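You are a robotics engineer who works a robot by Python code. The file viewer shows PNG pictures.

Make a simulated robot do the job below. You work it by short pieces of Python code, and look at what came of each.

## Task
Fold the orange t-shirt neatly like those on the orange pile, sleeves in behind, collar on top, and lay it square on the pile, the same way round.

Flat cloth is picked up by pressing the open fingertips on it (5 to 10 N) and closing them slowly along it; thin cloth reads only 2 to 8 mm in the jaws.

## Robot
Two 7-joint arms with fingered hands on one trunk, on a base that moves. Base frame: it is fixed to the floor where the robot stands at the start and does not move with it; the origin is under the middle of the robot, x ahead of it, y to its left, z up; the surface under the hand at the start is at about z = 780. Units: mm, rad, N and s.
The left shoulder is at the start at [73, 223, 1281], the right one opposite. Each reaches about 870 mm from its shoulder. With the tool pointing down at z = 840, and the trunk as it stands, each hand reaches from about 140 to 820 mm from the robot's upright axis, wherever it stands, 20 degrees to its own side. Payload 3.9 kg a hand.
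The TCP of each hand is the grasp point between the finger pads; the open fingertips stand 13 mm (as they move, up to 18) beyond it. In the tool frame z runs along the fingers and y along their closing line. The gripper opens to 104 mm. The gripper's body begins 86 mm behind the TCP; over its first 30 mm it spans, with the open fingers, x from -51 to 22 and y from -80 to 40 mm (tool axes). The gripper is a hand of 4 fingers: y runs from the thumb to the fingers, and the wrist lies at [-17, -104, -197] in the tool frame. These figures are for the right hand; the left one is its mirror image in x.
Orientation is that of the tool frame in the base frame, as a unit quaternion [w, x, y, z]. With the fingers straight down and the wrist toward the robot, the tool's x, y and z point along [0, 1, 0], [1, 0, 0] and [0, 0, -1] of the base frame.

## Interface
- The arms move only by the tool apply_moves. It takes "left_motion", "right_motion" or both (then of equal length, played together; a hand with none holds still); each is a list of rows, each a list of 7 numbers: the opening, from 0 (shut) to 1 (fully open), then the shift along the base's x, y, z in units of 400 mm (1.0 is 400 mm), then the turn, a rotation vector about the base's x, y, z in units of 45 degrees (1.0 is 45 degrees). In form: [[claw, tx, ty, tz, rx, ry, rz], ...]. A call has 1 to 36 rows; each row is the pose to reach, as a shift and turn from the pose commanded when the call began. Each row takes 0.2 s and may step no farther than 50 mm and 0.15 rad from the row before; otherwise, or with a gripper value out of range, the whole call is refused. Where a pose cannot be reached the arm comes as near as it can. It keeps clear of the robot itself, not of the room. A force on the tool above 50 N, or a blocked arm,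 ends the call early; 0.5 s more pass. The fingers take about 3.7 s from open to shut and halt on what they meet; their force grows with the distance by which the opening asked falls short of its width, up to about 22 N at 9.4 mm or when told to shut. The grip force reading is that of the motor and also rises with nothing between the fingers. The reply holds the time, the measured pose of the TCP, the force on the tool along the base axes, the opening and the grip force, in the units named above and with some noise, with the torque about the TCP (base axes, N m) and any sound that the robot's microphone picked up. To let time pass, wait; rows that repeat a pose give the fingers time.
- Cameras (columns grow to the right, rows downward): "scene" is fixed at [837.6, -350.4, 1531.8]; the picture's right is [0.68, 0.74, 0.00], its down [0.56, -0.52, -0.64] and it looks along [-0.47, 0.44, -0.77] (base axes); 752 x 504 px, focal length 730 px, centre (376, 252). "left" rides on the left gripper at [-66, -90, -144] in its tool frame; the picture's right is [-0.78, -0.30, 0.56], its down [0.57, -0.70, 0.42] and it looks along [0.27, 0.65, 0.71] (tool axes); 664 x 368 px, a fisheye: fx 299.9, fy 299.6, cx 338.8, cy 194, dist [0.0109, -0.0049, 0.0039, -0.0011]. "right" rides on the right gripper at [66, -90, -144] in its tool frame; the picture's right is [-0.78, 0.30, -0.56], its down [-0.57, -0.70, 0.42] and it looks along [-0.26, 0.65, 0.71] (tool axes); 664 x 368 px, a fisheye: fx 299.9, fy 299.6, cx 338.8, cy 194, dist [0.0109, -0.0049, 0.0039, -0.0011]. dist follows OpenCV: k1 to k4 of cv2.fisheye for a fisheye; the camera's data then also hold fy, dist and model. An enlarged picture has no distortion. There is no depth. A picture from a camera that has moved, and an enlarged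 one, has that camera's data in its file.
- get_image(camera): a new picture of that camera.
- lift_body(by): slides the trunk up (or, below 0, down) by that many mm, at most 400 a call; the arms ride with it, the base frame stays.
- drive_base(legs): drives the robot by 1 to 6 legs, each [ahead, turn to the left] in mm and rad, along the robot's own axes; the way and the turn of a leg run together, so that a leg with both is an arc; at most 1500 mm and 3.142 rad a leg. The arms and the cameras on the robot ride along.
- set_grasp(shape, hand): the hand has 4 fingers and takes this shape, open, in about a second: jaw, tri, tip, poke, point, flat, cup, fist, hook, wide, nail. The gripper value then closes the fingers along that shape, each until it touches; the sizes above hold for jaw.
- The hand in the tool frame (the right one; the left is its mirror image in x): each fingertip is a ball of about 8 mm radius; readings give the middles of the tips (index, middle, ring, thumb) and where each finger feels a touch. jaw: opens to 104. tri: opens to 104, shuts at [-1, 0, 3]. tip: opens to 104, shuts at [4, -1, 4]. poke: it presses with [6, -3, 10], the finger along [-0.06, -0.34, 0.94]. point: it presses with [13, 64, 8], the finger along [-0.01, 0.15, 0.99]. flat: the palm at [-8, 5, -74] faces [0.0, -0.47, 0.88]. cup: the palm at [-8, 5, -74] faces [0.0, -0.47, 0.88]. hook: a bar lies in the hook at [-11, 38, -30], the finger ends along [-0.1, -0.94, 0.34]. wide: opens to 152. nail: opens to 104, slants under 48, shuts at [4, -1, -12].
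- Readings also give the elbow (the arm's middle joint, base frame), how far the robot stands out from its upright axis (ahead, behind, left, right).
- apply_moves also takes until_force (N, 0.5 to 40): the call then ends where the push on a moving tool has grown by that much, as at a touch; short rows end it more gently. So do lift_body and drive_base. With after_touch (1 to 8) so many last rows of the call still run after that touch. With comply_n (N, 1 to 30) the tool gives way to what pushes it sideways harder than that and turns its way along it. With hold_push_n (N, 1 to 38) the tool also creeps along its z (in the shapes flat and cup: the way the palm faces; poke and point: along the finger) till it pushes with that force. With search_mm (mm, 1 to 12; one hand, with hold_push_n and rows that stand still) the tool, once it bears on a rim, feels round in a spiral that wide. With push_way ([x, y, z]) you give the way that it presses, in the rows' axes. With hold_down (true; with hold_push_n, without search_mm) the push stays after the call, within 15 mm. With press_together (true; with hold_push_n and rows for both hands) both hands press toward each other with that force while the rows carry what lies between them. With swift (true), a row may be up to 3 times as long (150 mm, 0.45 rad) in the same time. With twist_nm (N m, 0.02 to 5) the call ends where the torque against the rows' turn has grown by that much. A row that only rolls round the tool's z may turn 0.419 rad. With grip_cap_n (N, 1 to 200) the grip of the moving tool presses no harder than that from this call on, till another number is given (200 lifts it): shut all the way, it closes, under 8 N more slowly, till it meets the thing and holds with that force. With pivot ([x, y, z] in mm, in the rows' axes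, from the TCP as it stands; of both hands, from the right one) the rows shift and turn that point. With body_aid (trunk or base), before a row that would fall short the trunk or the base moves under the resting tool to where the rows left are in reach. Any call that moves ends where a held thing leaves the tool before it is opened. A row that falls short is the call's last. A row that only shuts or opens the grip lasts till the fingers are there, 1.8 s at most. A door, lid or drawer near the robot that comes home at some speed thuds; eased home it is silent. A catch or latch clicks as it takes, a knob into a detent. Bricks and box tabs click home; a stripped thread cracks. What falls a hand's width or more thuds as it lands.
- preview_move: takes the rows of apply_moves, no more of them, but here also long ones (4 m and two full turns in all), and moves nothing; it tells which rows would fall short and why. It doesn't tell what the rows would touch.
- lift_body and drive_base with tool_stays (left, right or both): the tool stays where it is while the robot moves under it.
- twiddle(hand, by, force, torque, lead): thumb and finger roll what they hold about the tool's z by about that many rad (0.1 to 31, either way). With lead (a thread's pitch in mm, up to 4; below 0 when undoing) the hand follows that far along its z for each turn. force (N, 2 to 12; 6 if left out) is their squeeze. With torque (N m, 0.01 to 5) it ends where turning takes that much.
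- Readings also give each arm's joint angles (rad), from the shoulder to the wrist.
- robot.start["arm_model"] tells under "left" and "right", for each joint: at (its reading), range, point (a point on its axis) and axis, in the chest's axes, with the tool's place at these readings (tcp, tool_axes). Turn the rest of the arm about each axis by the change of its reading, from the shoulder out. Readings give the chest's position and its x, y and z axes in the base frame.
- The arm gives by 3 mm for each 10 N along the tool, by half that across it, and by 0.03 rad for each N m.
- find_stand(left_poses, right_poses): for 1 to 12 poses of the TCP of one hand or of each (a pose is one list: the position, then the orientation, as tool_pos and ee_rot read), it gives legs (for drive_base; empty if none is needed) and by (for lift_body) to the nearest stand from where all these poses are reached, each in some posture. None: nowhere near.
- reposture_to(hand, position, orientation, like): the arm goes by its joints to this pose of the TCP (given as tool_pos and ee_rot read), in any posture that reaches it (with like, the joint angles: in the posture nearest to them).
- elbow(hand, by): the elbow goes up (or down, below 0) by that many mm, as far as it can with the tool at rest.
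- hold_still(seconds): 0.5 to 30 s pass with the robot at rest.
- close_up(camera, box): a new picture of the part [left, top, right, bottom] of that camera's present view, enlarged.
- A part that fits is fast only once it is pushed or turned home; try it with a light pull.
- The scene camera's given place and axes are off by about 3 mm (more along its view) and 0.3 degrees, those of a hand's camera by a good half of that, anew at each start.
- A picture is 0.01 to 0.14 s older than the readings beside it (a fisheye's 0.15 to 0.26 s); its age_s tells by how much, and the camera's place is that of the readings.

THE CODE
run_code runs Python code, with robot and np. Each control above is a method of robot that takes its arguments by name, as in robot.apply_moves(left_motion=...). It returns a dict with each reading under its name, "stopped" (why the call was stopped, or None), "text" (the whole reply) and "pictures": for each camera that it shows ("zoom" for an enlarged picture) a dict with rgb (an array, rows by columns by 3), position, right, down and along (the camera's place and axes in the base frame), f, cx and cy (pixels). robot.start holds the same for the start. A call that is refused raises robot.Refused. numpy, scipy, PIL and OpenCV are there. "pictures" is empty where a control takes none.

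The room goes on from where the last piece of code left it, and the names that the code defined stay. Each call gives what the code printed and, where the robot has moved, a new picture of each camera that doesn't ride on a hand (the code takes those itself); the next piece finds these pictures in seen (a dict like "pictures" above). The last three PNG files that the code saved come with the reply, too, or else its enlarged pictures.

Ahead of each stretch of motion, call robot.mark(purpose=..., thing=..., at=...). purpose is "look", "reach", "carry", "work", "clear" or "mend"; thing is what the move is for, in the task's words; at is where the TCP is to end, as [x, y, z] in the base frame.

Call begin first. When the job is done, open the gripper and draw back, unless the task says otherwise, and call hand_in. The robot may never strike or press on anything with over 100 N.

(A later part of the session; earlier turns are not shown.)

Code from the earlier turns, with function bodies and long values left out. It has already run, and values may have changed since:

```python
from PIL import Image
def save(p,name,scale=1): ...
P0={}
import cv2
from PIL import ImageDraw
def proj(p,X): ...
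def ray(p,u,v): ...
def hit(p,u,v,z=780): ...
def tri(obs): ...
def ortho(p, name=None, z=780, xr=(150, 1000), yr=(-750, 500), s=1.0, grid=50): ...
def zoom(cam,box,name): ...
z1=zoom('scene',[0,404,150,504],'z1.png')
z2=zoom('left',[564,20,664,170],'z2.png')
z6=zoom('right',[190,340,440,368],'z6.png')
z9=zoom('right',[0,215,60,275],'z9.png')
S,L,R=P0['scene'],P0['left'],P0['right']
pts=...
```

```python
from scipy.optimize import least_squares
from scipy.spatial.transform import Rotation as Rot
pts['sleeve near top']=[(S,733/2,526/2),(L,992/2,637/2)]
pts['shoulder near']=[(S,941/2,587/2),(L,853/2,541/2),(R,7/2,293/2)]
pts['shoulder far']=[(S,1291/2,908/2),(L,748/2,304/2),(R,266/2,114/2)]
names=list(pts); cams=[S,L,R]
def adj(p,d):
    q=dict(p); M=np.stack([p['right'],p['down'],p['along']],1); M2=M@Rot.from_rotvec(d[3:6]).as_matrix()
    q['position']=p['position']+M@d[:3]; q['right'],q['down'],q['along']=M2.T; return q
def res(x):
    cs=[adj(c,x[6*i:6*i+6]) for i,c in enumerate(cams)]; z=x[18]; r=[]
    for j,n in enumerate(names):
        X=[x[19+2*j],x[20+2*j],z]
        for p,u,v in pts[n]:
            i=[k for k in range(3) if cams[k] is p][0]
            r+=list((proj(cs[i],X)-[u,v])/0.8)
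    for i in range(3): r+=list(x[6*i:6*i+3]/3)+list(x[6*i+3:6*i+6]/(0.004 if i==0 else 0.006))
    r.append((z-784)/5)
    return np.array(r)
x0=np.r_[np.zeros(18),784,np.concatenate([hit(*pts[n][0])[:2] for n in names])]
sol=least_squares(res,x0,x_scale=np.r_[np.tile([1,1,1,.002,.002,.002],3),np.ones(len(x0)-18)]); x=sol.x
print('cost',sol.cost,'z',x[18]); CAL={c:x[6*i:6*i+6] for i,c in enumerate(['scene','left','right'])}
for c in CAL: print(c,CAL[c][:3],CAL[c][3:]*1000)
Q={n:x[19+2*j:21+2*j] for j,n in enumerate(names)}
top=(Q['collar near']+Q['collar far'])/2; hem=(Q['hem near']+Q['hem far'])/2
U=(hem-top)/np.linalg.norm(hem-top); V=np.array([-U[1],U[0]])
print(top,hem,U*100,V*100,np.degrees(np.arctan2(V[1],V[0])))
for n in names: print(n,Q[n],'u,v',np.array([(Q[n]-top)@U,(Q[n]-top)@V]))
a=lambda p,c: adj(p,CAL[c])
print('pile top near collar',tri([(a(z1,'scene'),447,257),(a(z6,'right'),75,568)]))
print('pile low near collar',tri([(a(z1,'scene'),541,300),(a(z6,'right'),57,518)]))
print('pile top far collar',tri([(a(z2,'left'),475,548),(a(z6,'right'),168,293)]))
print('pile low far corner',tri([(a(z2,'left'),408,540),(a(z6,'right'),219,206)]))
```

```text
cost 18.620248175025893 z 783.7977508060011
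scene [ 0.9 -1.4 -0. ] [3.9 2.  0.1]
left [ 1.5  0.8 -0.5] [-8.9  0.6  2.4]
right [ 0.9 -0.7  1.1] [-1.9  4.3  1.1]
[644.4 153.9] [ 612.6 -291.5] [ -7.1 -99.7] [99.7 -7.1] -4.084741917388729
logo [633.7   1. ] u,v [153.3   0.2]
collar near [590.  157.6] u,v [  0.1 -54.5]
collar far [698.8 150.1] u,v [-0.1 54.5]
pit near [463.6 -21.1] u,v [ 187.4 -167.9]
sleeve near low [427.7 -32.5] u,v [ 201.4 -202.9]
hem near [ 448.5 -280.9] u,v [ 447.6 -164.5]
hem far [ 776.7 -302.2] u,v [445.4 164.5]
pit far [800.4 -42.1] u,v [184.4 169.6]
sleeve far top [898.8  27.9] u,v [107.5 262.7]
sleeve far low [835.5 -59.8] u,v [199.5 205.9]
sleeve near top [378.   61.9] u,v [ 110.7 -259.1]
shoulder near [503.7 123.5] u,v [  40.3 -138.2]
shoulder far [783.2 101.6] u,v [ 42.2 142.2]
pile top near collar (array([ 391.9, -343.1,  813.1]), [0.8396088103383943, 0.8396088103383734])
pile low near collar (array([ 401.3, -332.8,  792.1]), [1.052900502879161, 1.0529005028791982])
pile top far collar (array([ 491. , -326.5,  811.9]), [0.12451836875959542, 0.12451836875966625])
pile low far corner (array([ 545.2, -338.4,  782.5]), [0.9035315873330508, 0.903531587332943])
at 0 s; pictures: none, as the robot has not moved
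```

```python
from scipy.spatial.transform import Slerp
from scipy.interpolate import PchipInterpolator
ST=dict(robot.start)
def q2R(q): return Rot.from_quat([q[1],q[2],q[3],q[0]])
def R2q(R): q=R.as_quat(); return [float(q[3]),float(q[0]),float(q[1]),float(q[2])]
R0=Rot.from_matrix(np.array([[0,1,0],[1,0,0],[0,0,-1]]).T)
def ori(yaw,tilt=0,roll=0):
    # yaw about z (deg); tilt>0: fingers point toward the tool's +y side
    return Rot.from_euler('z',yaw,degrees=True)*Rot.from_euler('y',-tilt,degrees=True)*Rot.from_euler('x',roll,degrees=True)*R0
def cur(h): return np.array(ST[h+'_tool_pos'],float),q2R(ST[h+'_ee_rot'])
GR={'left':1.0,'right':1.0}
def row(h,g,p,Rr):
    p0,Rc=cur(h); return [float(g),*map(float,(np.asarray(p)-p0)/400),*map(float,(Rr*Rc.inv()).as_rotvec()/(np.pi/4))]
def path(h,way,n,ease=True):
    # way: list of (t in 0..1, grip, pos, Rot); starts from the present pose
    p0,Rc=cur(h); ts=[0]+[w[0] for w in way]
    P=PchipInterpolator(ts,np.array([p0]+[np.asarray(w[2],float) for w in way])); G=[GR[h]]+[w[1] for w in way]
    RV=PchipInterpolator(ts,np.array([np.zeros(3)]+[(w[3]*Rc.inv()).as_rotvec() for w in way]))
    out=[]
    for i in range(1,n+1):
        t=i/n
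        if ease: t=0.5*t+0.5*(t*t*(3-2*t))
        out.append(row(h,np.interp(t,ts,G),P(t),Rot.from_rotvec(RV(t))*Rc))
    return out
def show(r):
    print('t',r['time_s'],'stopped',r['stopped'])
    for h in ['left','right']:
        print(h,r[h+'_tool_pos'],'F',r[h+'_wrist_force'],'w',r[h+'_gripper_width'],'gf',r[h+'_grip_force'],'tips',r[h+'_fingertips'],'q',r[h+'_joint angles'],'elb',r[h+'_elbow'])
    ex=[k for k in r if k not in robot.start]
    for k in ex: print(k,r[k])
def go(l=None,r=None,quiet=False,**kw):
    a={}
    if l is not None: a['left_motion']=l
    if r is not None: a['right_motion']=r
    res_=robot.apply_moves(**a,**kw); ST.update(res_)
    if l is not None: GR['left']=l[-1][0]
    if r is not None: GR['right']=r[-1][0]
    if not quiet: show(res_)
    return res_
def SP(u,v,z): return np.r_[top+u*U+v*V,z]
YAW=-4.08
def pic(c): return adj(robot.get_image(camera=c)['pictures'][c],CAL[c])
seq=[(-92,850,0),(-92,797,0),(-40,920,10),(80,975,15),(-92,800,25),(92,797,0),(-80,975,-10),(92,800,-20)]
l=[row('left',.5,SP(55,v,z),ori(YAW,t)) for v,z,t in seq]; r=[row('right',.5,SP(418,v,z),ori(YAW,t)) for v,z,t in seq]
print(robot.preview_move(left_motion=l,right_motion=r)['text'])
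```

```text
left hand would fall short: row 8 (row 8: the arm is stretched; short by 35.0 mm and 0.017 rad; the last pose is in reach with the trunk moved by -150.0 mm; with body_aid the robot looks for a place from which the rows are in reach)
right hand would fall short: row 8 (row 8: the arm is stretched; short by 8.0 mm and 0.0 rad; the last pose is in reach with the trunk moved by -50.0 mm; with body_aid the robot looks for a place from which the rows are in reach)
left fingertips at the last pose, as now bent (base frame): [[786.0, 77.0, 777.0], [788.0, 100.0, 776.0], [791.0, 124.0, 780.0], [676.0, 97.0, 820.0]]
right fingertips at the last pose, as now bent (base frame): [[761.0, -261.0, 777.0], [760.0, -284.0, 776.0], [759.0, -308.0, 780.0], [650.0, -265.0, 820.0]]
at 0 s; pictures: scene
```

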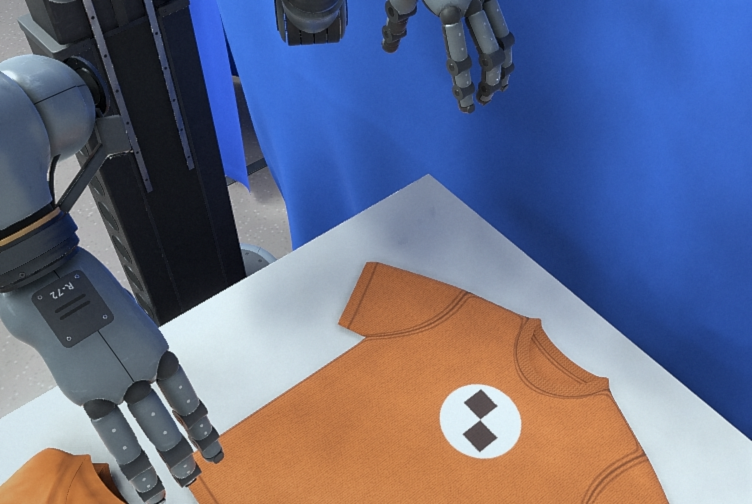

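```python
robot.mark(purpose='reach',thing='orange t-shirt, near side fold line',at=SP(418,-92,800).tolist())
g=0.5
l=path('left',[(0.6,g+.1,SP(55,-110,910),ori(YAW)),(1,g,SP(55,-92,822),ori(YAW))],11)
r=path('right',[(0.6,g+.1,SP(418,-92,900),ori(YAW)),(1,g,SP(418,-92,822),ori(YAW))],11)
go(l,r)
pl,pr=pic('left'),pic('right'); save(pl,'l.png',2); save(pr,'r.png',2)
```

```text
t 2.7 stopped None
left [548.6, 106.3, 822.3] F [-0.2, -0.2, -0.1] w 52.2 gf 0.0 tips [[-10.0, 34.2, 4.1], [9.9, 32.9, 4.2], [31.9, 33.2, -1.1], [0.1, -35.5, 3.1]] q [0.108, 0.229, -0.564, 1.686, -0.105, -1.096, 0.609] elb [128.0, 272.0, 1000.1]
right [522.7, -256.4, 821.9] F [0.2, 0.0, 0.2] w 51.4 gf 0.0 tips [[10.2, 32.2, 4.5], [-11.1, 33.9, 3.9], [-32.0, 34.1, -0.5], [-0.1, -34.2, 3.0]] q [-0.08, 0.347, -0.293, 1.831, 0.037, -1.061, 0.466] elb [74.1, -314.1, 1005.0]
left joints allow a turn about the tool's z of [3.84, -0.873]
right joints allow a turn about the tool's z of [1.396, -3.84]
at 3 s; pictures: scene, l.png, r.png
```

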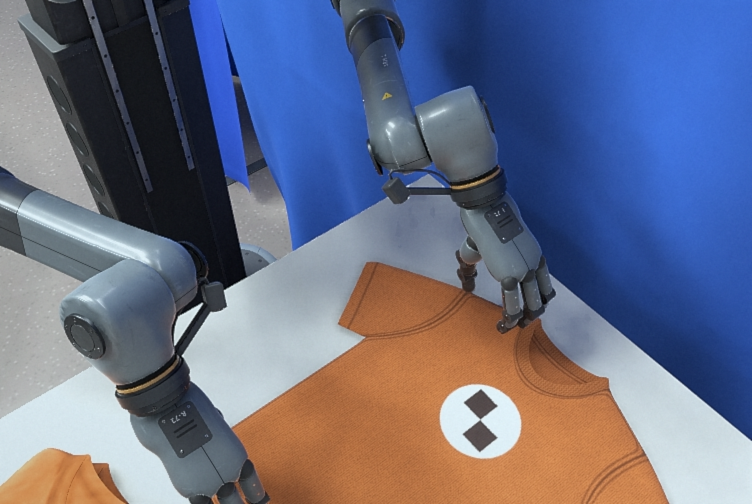

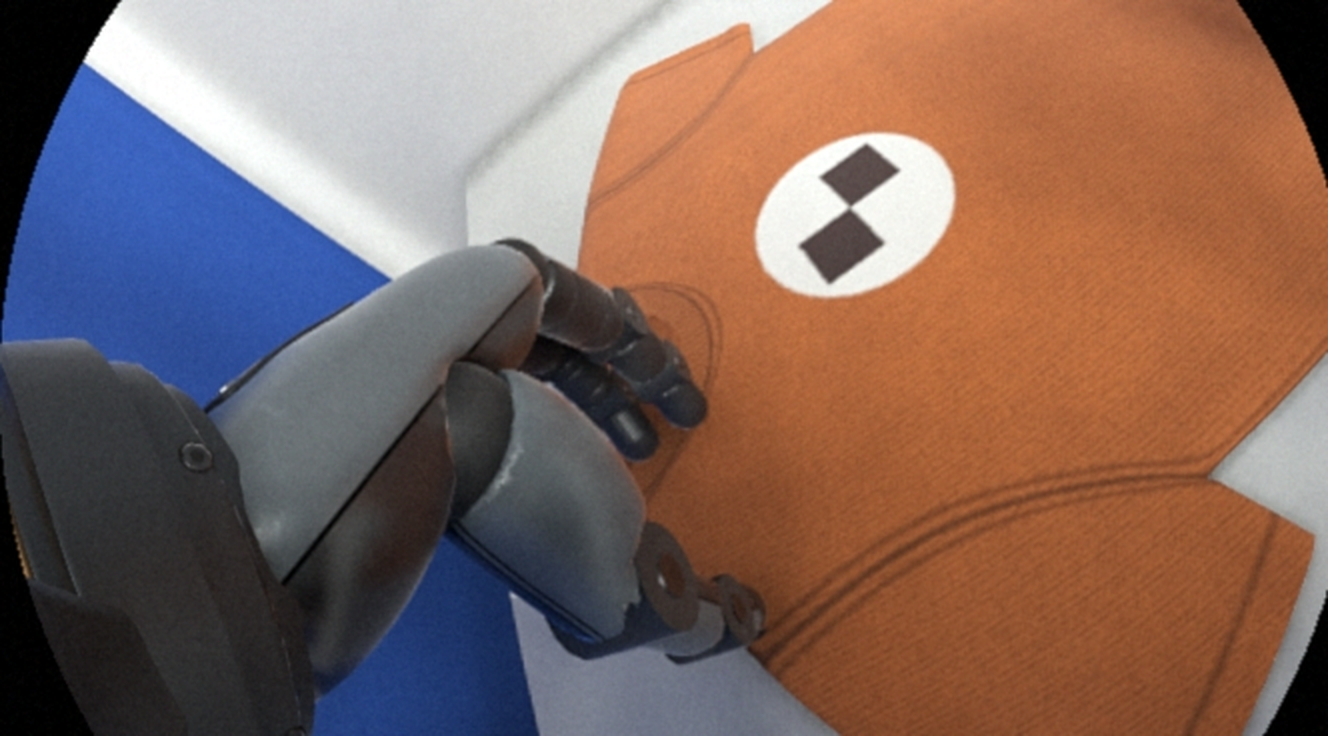

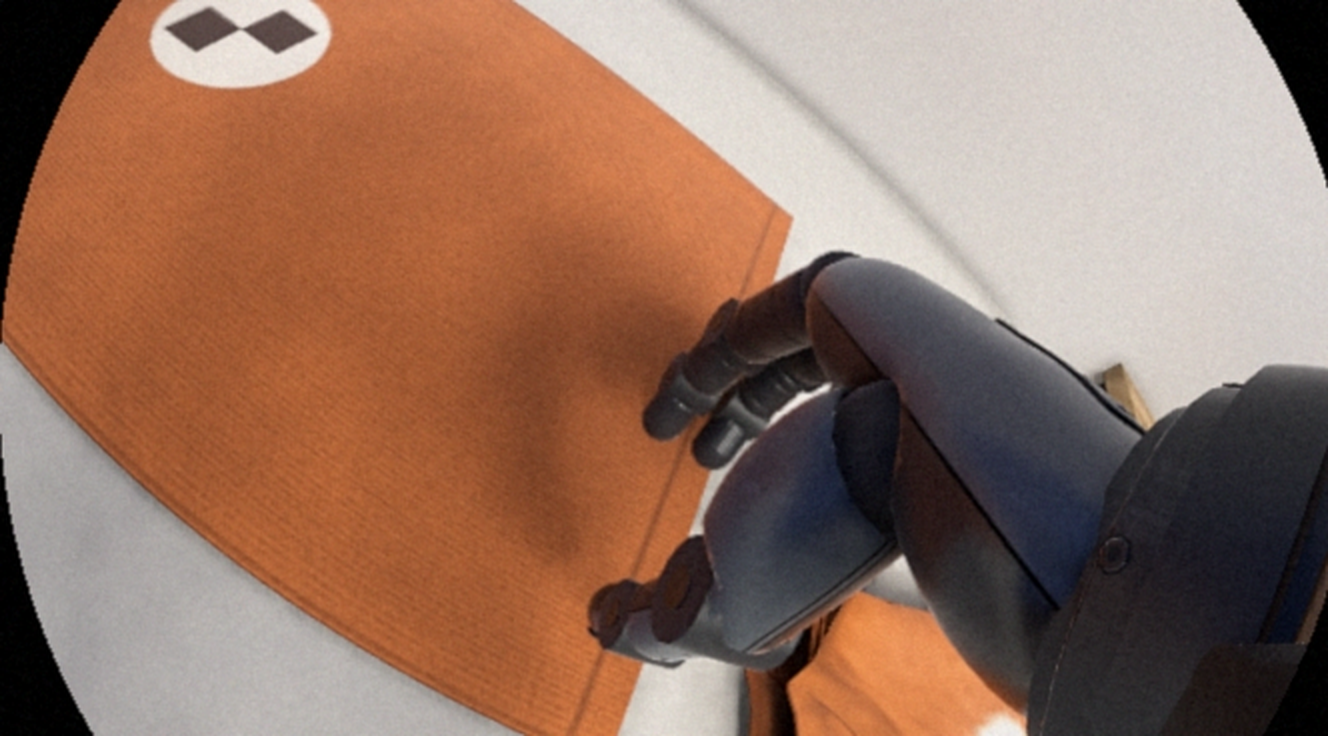

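```python
def tips(h):
    p,Rr=cur(h); return p+Rr.apply(np.array(ST[h+'_fingertips'],float))
def orthoS(p,name,z=783,ur=(-60,520),vr=(-300,300),s=1.5,marks=()):
    # shirt frame: right=+u, up=+v
    vs=np.arange(vr[1],vr[0],-1/s); us=np.arange(ur[0],ur[1],1/s)
    vv,uu=np.meshgrid(vs,us,indexing='ij')
    X=np.concatenate([top+uu[...,None]*U+vv[...,None]*V,np.full(uu.shape+(1,),z)],-1)
    uv=proj(p,X).astype(np.float32); im=cv2.remap(p['rgb'],uv[...,0],uv[...,1],cv2.INTER_CUBIC)
    I=Image.fromarray(im); D=ImageDraw.Draw(I,'RGBA')
    for v in range(int(np.ceil(vr[0]/50))*50,vr[1],50):
        r=(vr[1]-v)*s; D.line([(0,r),(I.width,r)],fill=(0,255,0,80)); D.text((2,r-11),str(v),fill=(255,0,0,255))
    for u in range(int(np.ceil(ur[0]/50))*50,ur[1],50):
        c=(u-ur[0])*s; D.line([(c,0),(c,I.height)],fill=(0,255,0,80)); D.text((c+2,2),str(u),fill=(255,0,0,255))
    for m in marks:
        c=((m[:2]-top)@U-ur[0])*s; r=(vr[1]-(m[:2]-top)@V)*s; D.ellipse([c-4,r-4,c+4,r+4],outline=(0,255,255,255))
    if name: I.save(name)
    return I
mk=list(tips('left'))+list(tips('right'))
orthoS(pl,'ol.png',marks=mk); orthoS(pr,'or.png',marks=mk); orthoS(adj(seen['scene'],CAL['scene']),'os.png',marks=mk)
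```

```text
at 3 s; pictures: ol.png, or.png, os.png
```

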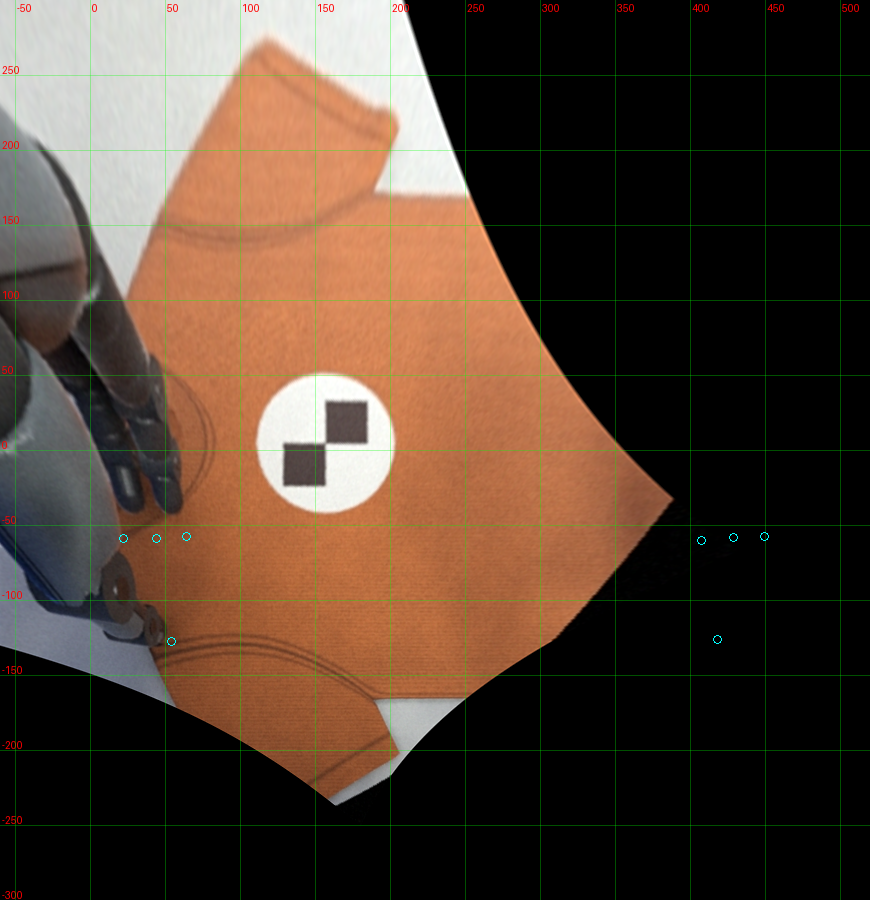

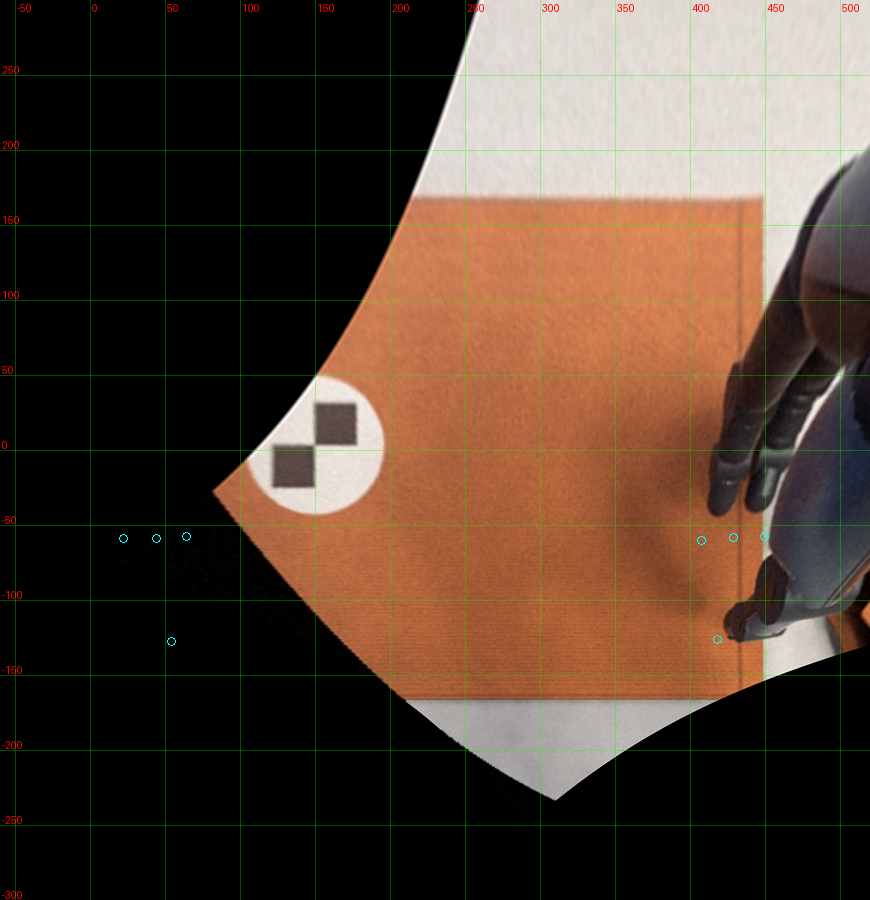

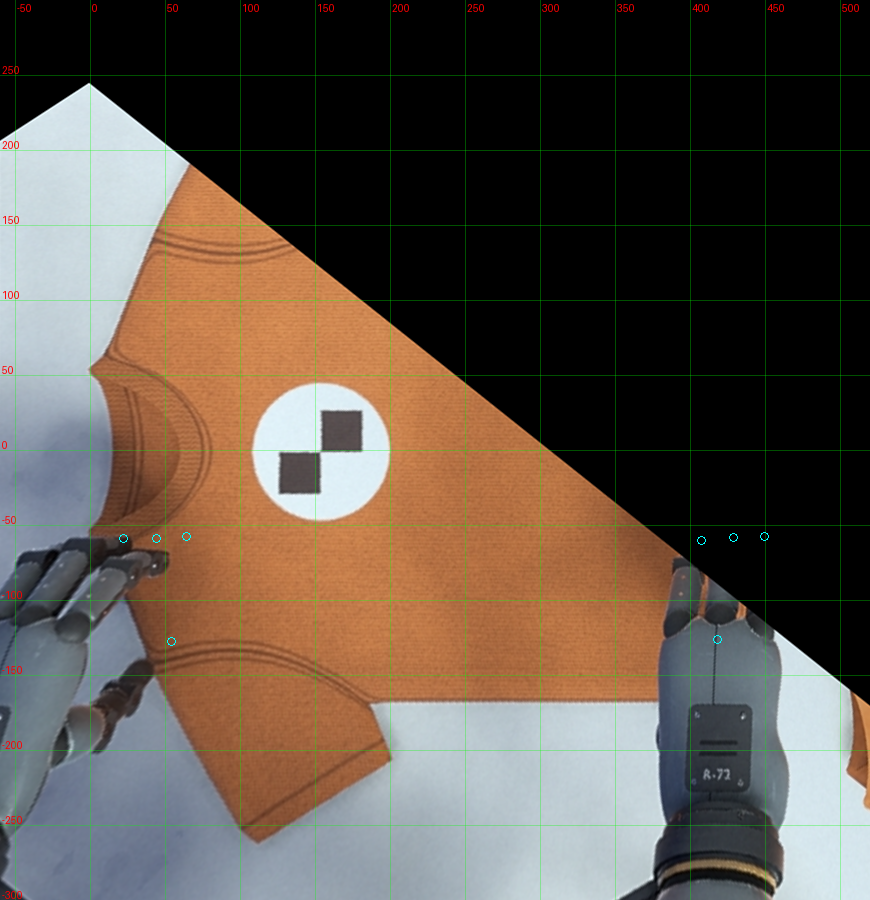

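```python
robot.mark(purpose='reach',thing='orange t-shirt, near side fold line',at=SP(415,-92,794).tolist())
l=path('left',[(1,g,SP(60,-92,800),ori(YAW))],3)
r=path('right',[(1,g,SP(415,-92,800),ori(YAW))],3)
go(l,r)
still=lambda g,n:[[g,0,0,0,0,0,0] for i in range(n)]
res_=go(still(g,5),still(g,5),hold_push_n=7)
print(res_['text'])
```

```text
t 3.8 stopped None
left [548.7, 99.8, 799.6] F [-0.1, 0.2, 0.3] w 52.0 gf 0.1 tips [[-10.0, 34.2, 4.1], [9.9, 32.9, 4.2], [31.9, 33.2, -1.1], [0.3, -34.3, 3.4]] q [0.108, 0.209, -0.579, 1.611, -0.133, -1.033, 0.634] elb [128.0, 266.0, 999.0]
right [523.6, -253.7, 799.6] F [0.0, 0.0, -0.1] w 52.6 gf 0.1 tips [[9.9, 34.2, 3.8], [-11.1, 33.9, 3.9], [-32.0, 34.1, -0.5], [0.0, -35.0, 3.3]] q [-0.082, 0.325, -0.309, 1.763, -0.009, -0.997, 0.487] elb [72.9, -307.0, 1003.0]
left joints allow a turn about the tool's z of [2.618, -0.873]
right joints allow a turn about the tool's z of [1.222, -3.84]
t 5.3 stopped None
left [549.1, 99.7, 797.2] F [-0.5, 1.1, 7.3] w 51.6 gf 0.1 tips [[-10.0, 34.2, 4.1], [9.9, 32.9, 4.2], [31.9, 33.2, -1.1], [-0.1, -35.0, 3.4]] q [0.11, 0.208, -0.579, 1.597, -0.134, -1.018, 0.637] elb [129.0, 265.0, 998.8]
right [523.6, -253.6, 795.7] F [0.6, -0.5, 7.1] w 52.4 gf 0.1 tips [[10.5, 33.2, 3.7], [-11.1, 33.9, 3.9], [-32.0, 34.1, -0.5], [0.0, -35.0, 3.3]] q [-0.079, 0.321, -0.311, 1.745, -0.014, -0.981, 0.49] elb [74.1, -306.1, 1002.0]
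left_mean force [-0.27, 0.67, 4.88]
right_mean force [0.34, -0.26, 4.41]
left joints allow a turn about the tool's z of [2.618, -0.873]
right joints allow a turn about the tool's z of [1.222, -3.84]
time_s: 5.3
left_tool_pos: [549.1, 99.7, 797.2]
left_ee_rot: [0.004, 0.733, 0.681, 0.002]
left_wrist_force: [-0.5, 1.1, 7.3]
left_mean force: [-0.27, 0.67, 4.88]
left_ft_torque: [0.01, -0.27, 0.03]
left_gripper_width: 51.6
left_grip_force: 0.1
left_shape: jaw
left_fingertips: [[-10.0, 34.2, 4.1], [9.9, 32.9, 4.2], [31.9, 33.2, -1.1], [-0.1, -35.0, 3.4]]
left_joint angles: [0.11, 0.208, -0.579, 1.597, -0.134, -1.018, 0.637]
left_elbow: [129.0, 265.0, 998.8]
right_tool_pos: [523.6, -253.6, 795.7]
right_ee_rot: [0.004, 0.734, 0.679, 0.001]
right_wrist_force: [0.6, -0.5, 7.1]
right_mean force: [0.34, -0.26, 4.41]
right_ft_torque: [-0.01, 0.09, 0.0]
right_gripper_width: 52.4
right_grip_force: 0.1
right_shape: jaw
right_fingertips: [[10.5, 33.2, 3.7], [-11.1, 33.9, 3.9], [-32.0, 34.1, -0.5], [0.0, -35.0, 3.3]]
right_joint angles: [-0.079, 0.321, -0.311, 1.745, -0.014, -0.981, 0.49]
right_elbow: [74.1, -306.1, 1002.0]
left joints allow a turn about the tool's z of: [2.618, -0.873]
right joints allow a turn about the tool's z of: [1.222, -3.84]
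trunk travel left (down, up): [-734.0, 206.0]
robot x, y, heading: [-1.5, 0.1, -0.001]
stands out: [610.0, 240.0, 340.0, 380.0]
chest position: [-1.6, 0.5, 1281.0]
chest axes: [[1.0, 0.0001, 0.0015], [-0.0001, 1.0, -0.0003], [-0.0015, 0.0003, 1.0]]
at 5 s; pictures: scene
```

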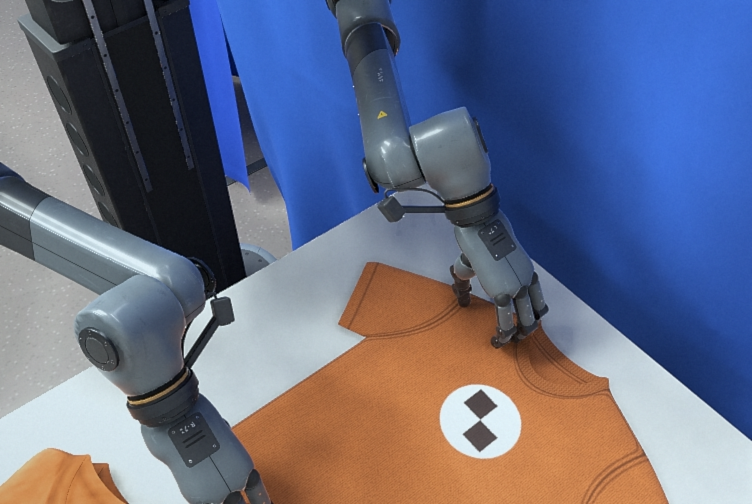

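```python
robot.mark(purpose='work',thing='orange t-shirt, pinch up the near fold line',at=cur('right')[0].tolist())
a_=-np.radians(1.2)/(np.pi/4)
gs=[.5,.5,.5]+list(np.linspace(.46,0,12))+[0]
l=[[float(x),0,0,0,0,a_,0] for x in gs]; r=[[float(x),0,0,0,0,0,0] for x in gs]
res_=go(l,r,hold_push_n=8)
print(res_['left_ft_torque'],res_['right_ft_torque'])
pl,pr=pic('left'),pic('right'); save(pl,'l.png',2); save(pr,'r.png',2)
zoom('scene',[400,240,600,390],'z.png');
```

```text
t 9.6 stopped None
left [549.3, 98.7, 796.4] F [0.3, 0.7, 9.6] w 11.8 gf 22.3 tips [[-8.2, 13.1, 3.1], [10.6, 14.1, 3.3], [29.6, 9.3, 0.6], [-2.1, -4.5, 0.2]] q [0.103, 0.204, -0.585, 1.593, -0.161, -0.997, 0.648] elb [126.0, 265.0, 998.0]
right [524.0, -253.1, 794.2] F [0.5, 0.4, 8.5] w 10.8 gf 22.1 tips [[8.3, 11.2, 2.5], [-10.7, 11.4, 2.4], [-29.7, 8.0, -0.3], [1.1, -3.3, 0.1]] q [-0.082, 0.319, -0.309, 1.74, -0.012, -0.963, 0.49] elb [73.1, -304.9, 1002.0]
left_mean force [0.78, -0.02, 7.75]
right_mean force [0.66, 0.19, 7.64]
left joints allow a turn about the tool's z of [2.618, -0.698]
right joints allow a turn about the tool's z of [1.222, -3.84]
[-0.08, -0.12, -0.01] [-0.01, -0.06, -0.01]
{'position': array([ 837.6, -350.4, 1531.8]), 'right': array([0.7, 0.7, 0. ]), 'down': array([ 0.6, -0.5, -0.6]), 'along': array([-0.5,  0.4, -0.8]), 'f': 2454.1, 'cx': -40.6, 'cy': 40.3, 'age_s': 0.137, 'rgb': (504, 752, 3)}
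at 10 s; pictures: scene, l.png, r.png, z.png
```

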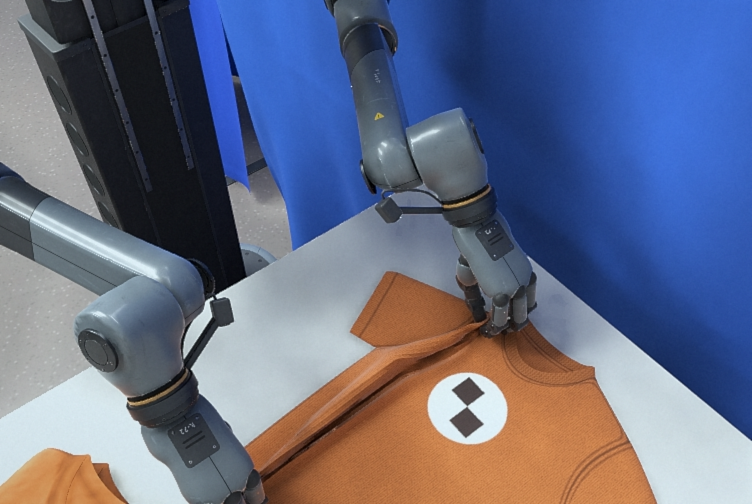

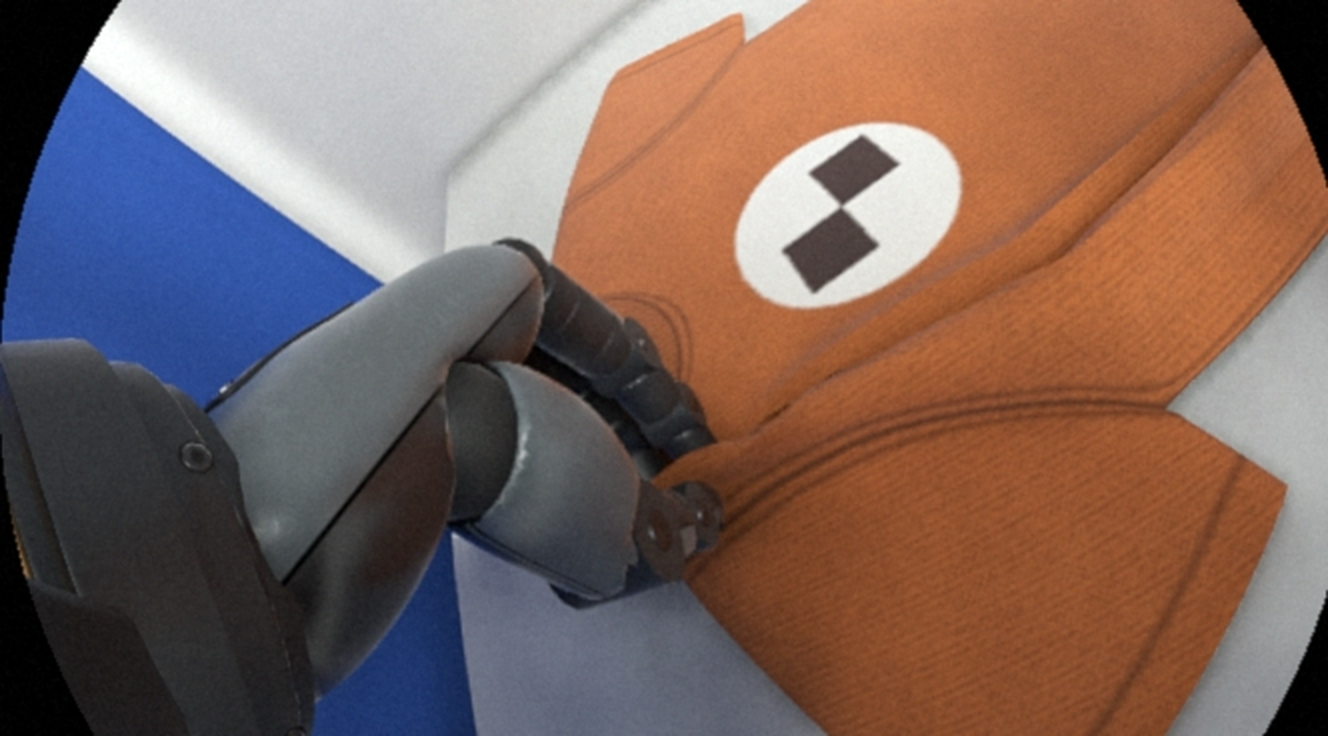

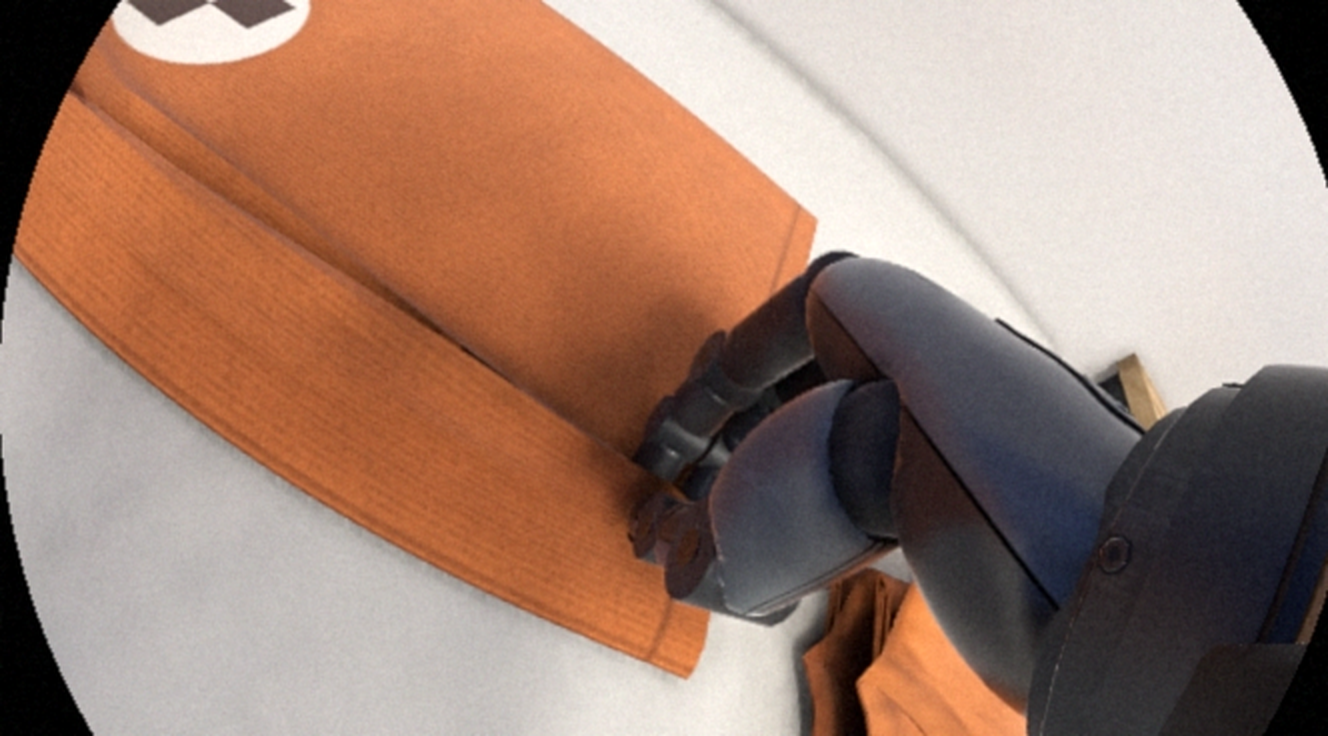

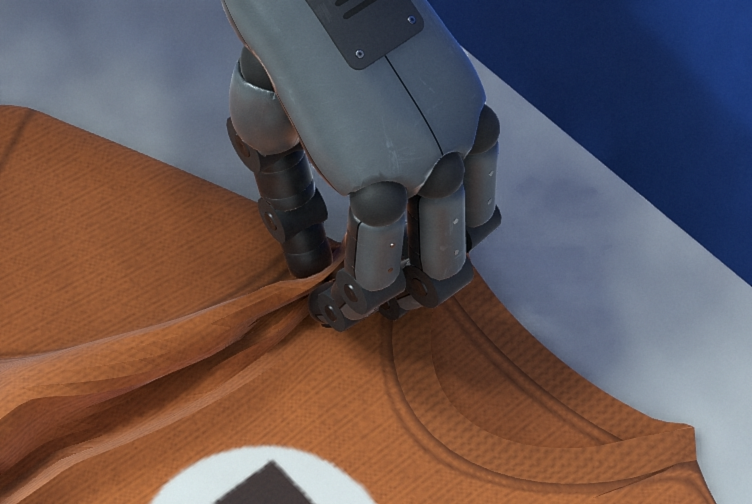

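```python
robot.mark(purpose='work',thing='orange t-shirt, lift the near side to fold it behind',at=SP(417,25,955).tolist())
def both(way,n,ul=59,ur=417,dz=(1.5,0),**kw):
    l=path('left',[(t,g,SP(ul,v,z+dz[0]),ori(YAW,ti)) for t,g,v,z,ti in way],n,**kw)
    r=path('right',[(t,g,SP(ur,v,z+dz[1]),ori(YAW,ti)) for t,g,v,z,ti in way],n,**kw)
    return l,r
l,r=both([(0.2,0,-88,832,2),(0.6,0,-45,910,8),(1,0,25,955,12)],13)
go(l,r)
pl,pr=pic('left'),pic('right'); save(pl,'l.png',2); save(pr,'r.png',2)
```

```text
t 12.7 stopped None
left [664.3, 94.2, 950.4] F [-0.1, -1.1, -0.3] w 10.4 gf 21.7 tips [[-7.9, 13.9, 3.2], [11.0, 14.3, 4.0], [29.9, 7.8, 0.0], [-2.1, -4.5, 0.2]] q [0.422, 0.227, -0.494, 1.604, -0.044, -1.124, 0.613] elb [220.2, 262.8, 1031.9]
right [639.2, -263.8, 949.7] F [0.2, 1.0, -0.3] w 5.0 gf 22.0 tips [[7.8, 11.2, 4.0], [-10.7, 10.7, 3.6], [-30.0, 5.0, -0.6], [1.6, -4.4, 1.2]] q [0.225, 0.368, -0.213, 1.772, 0.084, -1.117, 0.447] elb [166.8, -317.2, 1022.1]
left joints allow a turn about the tool's z of [2.269, -2.094]
right joints allow a turn about the tool's z of [2.967, -3.665]
at 13 s; pictures: scene, l.png, r.png
```

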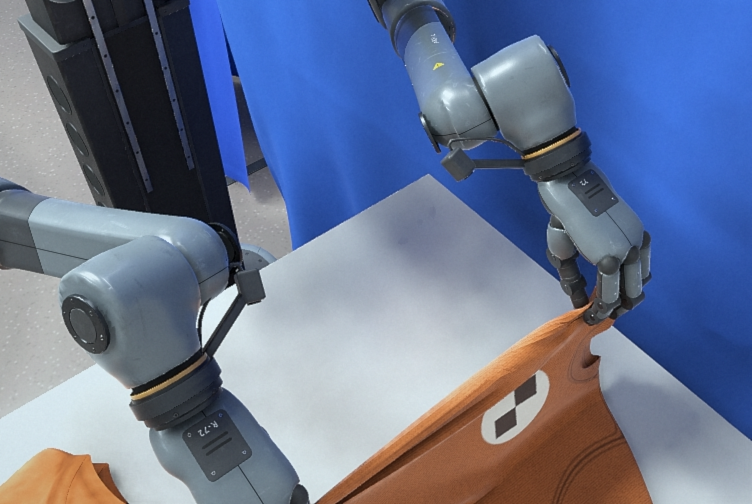

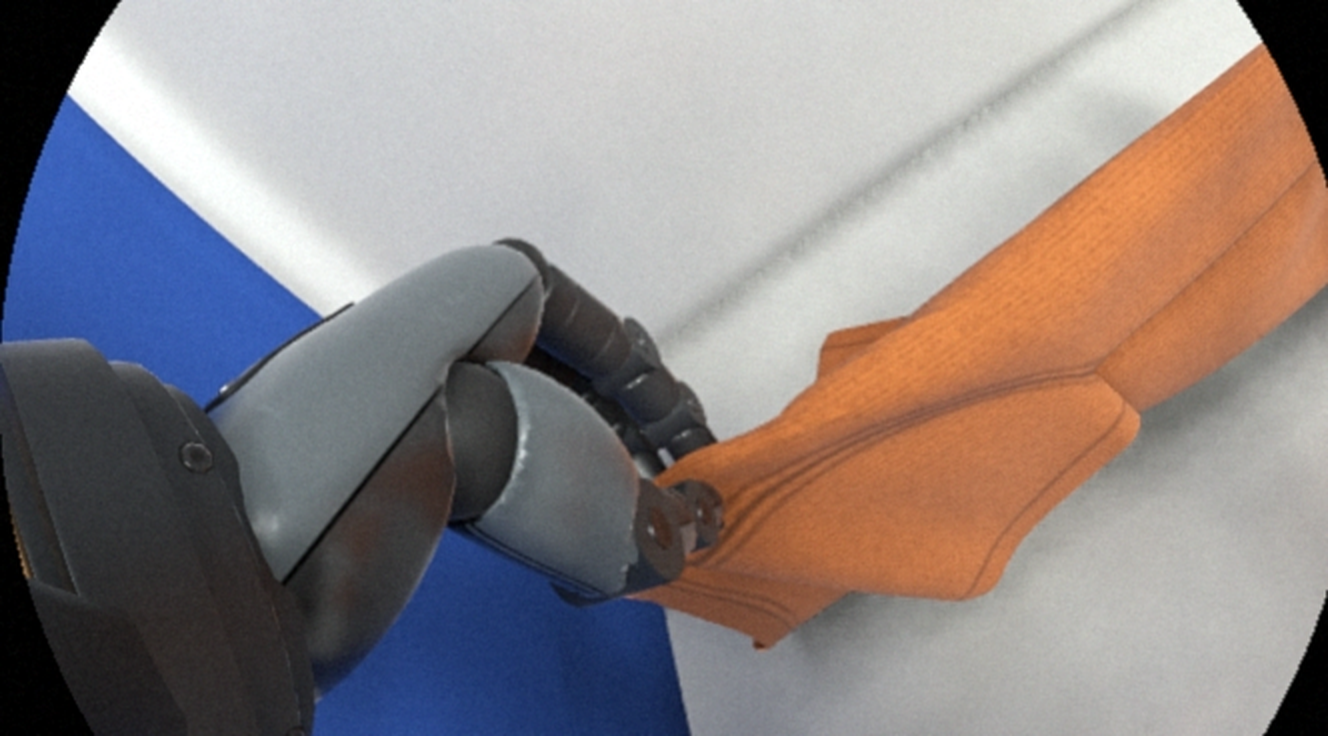

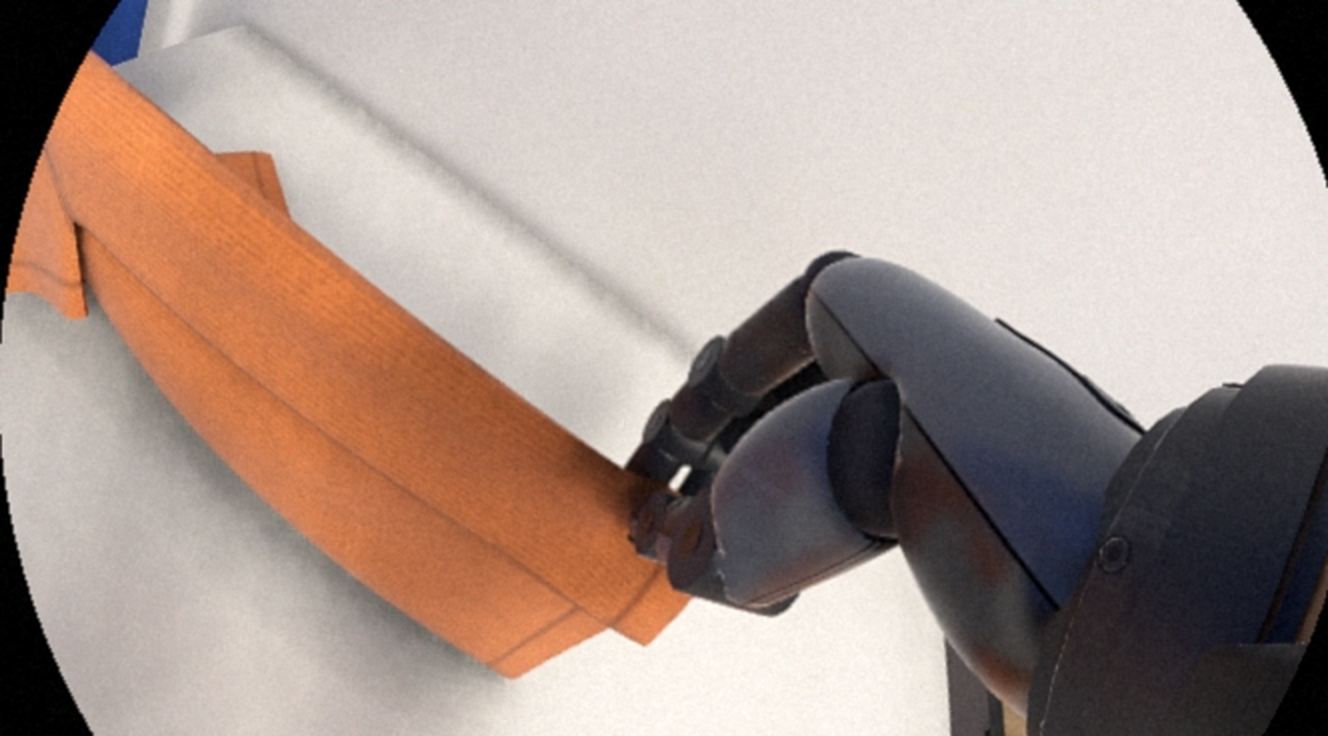

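```python
robot.mark(purpose='work',thing='orange t-shirt, lay the near side and sleeve in behind',at=SP(417,-140,801).tolist())
l,r=both([(0.45,0,-55,872,14),(0.75,0,-103,824,16),(1,0,-140,801,16)],15,ul=59.5,ur=416.5)
go(l,r)
pl,pr=pic('left'),pic('right'); save(pl,'l.png',2); save(pr,'r.png',2)
zoom('scene',[330,230,600,410],'z.png');
```

```text
t 16.6 stopped None
left [500.2, 104.8, 802.5] F [0.3, -0.3, -0.1] w 10.2 gf 22.0 tips [[-7.9, 13.9, 3.2], [11.0, 14.3, 4.0], [29.9, 7.8, 0.0], [-2.1, -4.5, 0.2]] q [-0.185, 0.255, -0.625, 1.735, -0.569, -0.7, 0.876] elb [37.1, 279.0, 997.9]
right [475.0, -252.1, 801.1] F [0.4, 0.4, 0.4] w 5.0 gf 21.7 tips [[7.8, 11.2, 4.0], [-10.3, 11.0, 3.7], [-30.0, 5.0, -0.6], [1.6, -4.4, 1.2]] q [-0.396, 0.227, -0.291, 1.869, -0.335, -0.576, 0.569] elb [-23.0, -275.9, 1010.1]
left joints allow a turn about the tool's z of [1.745, -0.524]
right joints allow a turn about the tool's z of [0.349, -1.222]
{'position': array([ 837.6, -350.4, 1531.8]), 'right': array([0.7, 0.7, 0. ]), 'down': array([ 0.6, -0.5, -0.6]), 'along': array([-0.5,  0.4, -0.8]), 'f': 2034.3, 'cx': 128.1, 'cy': 62.6, 'age_s': 0.131, 'rgb': (504, 752, 3)}
at 17 s; pictures: scene, l.png, r.png, z.png
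```

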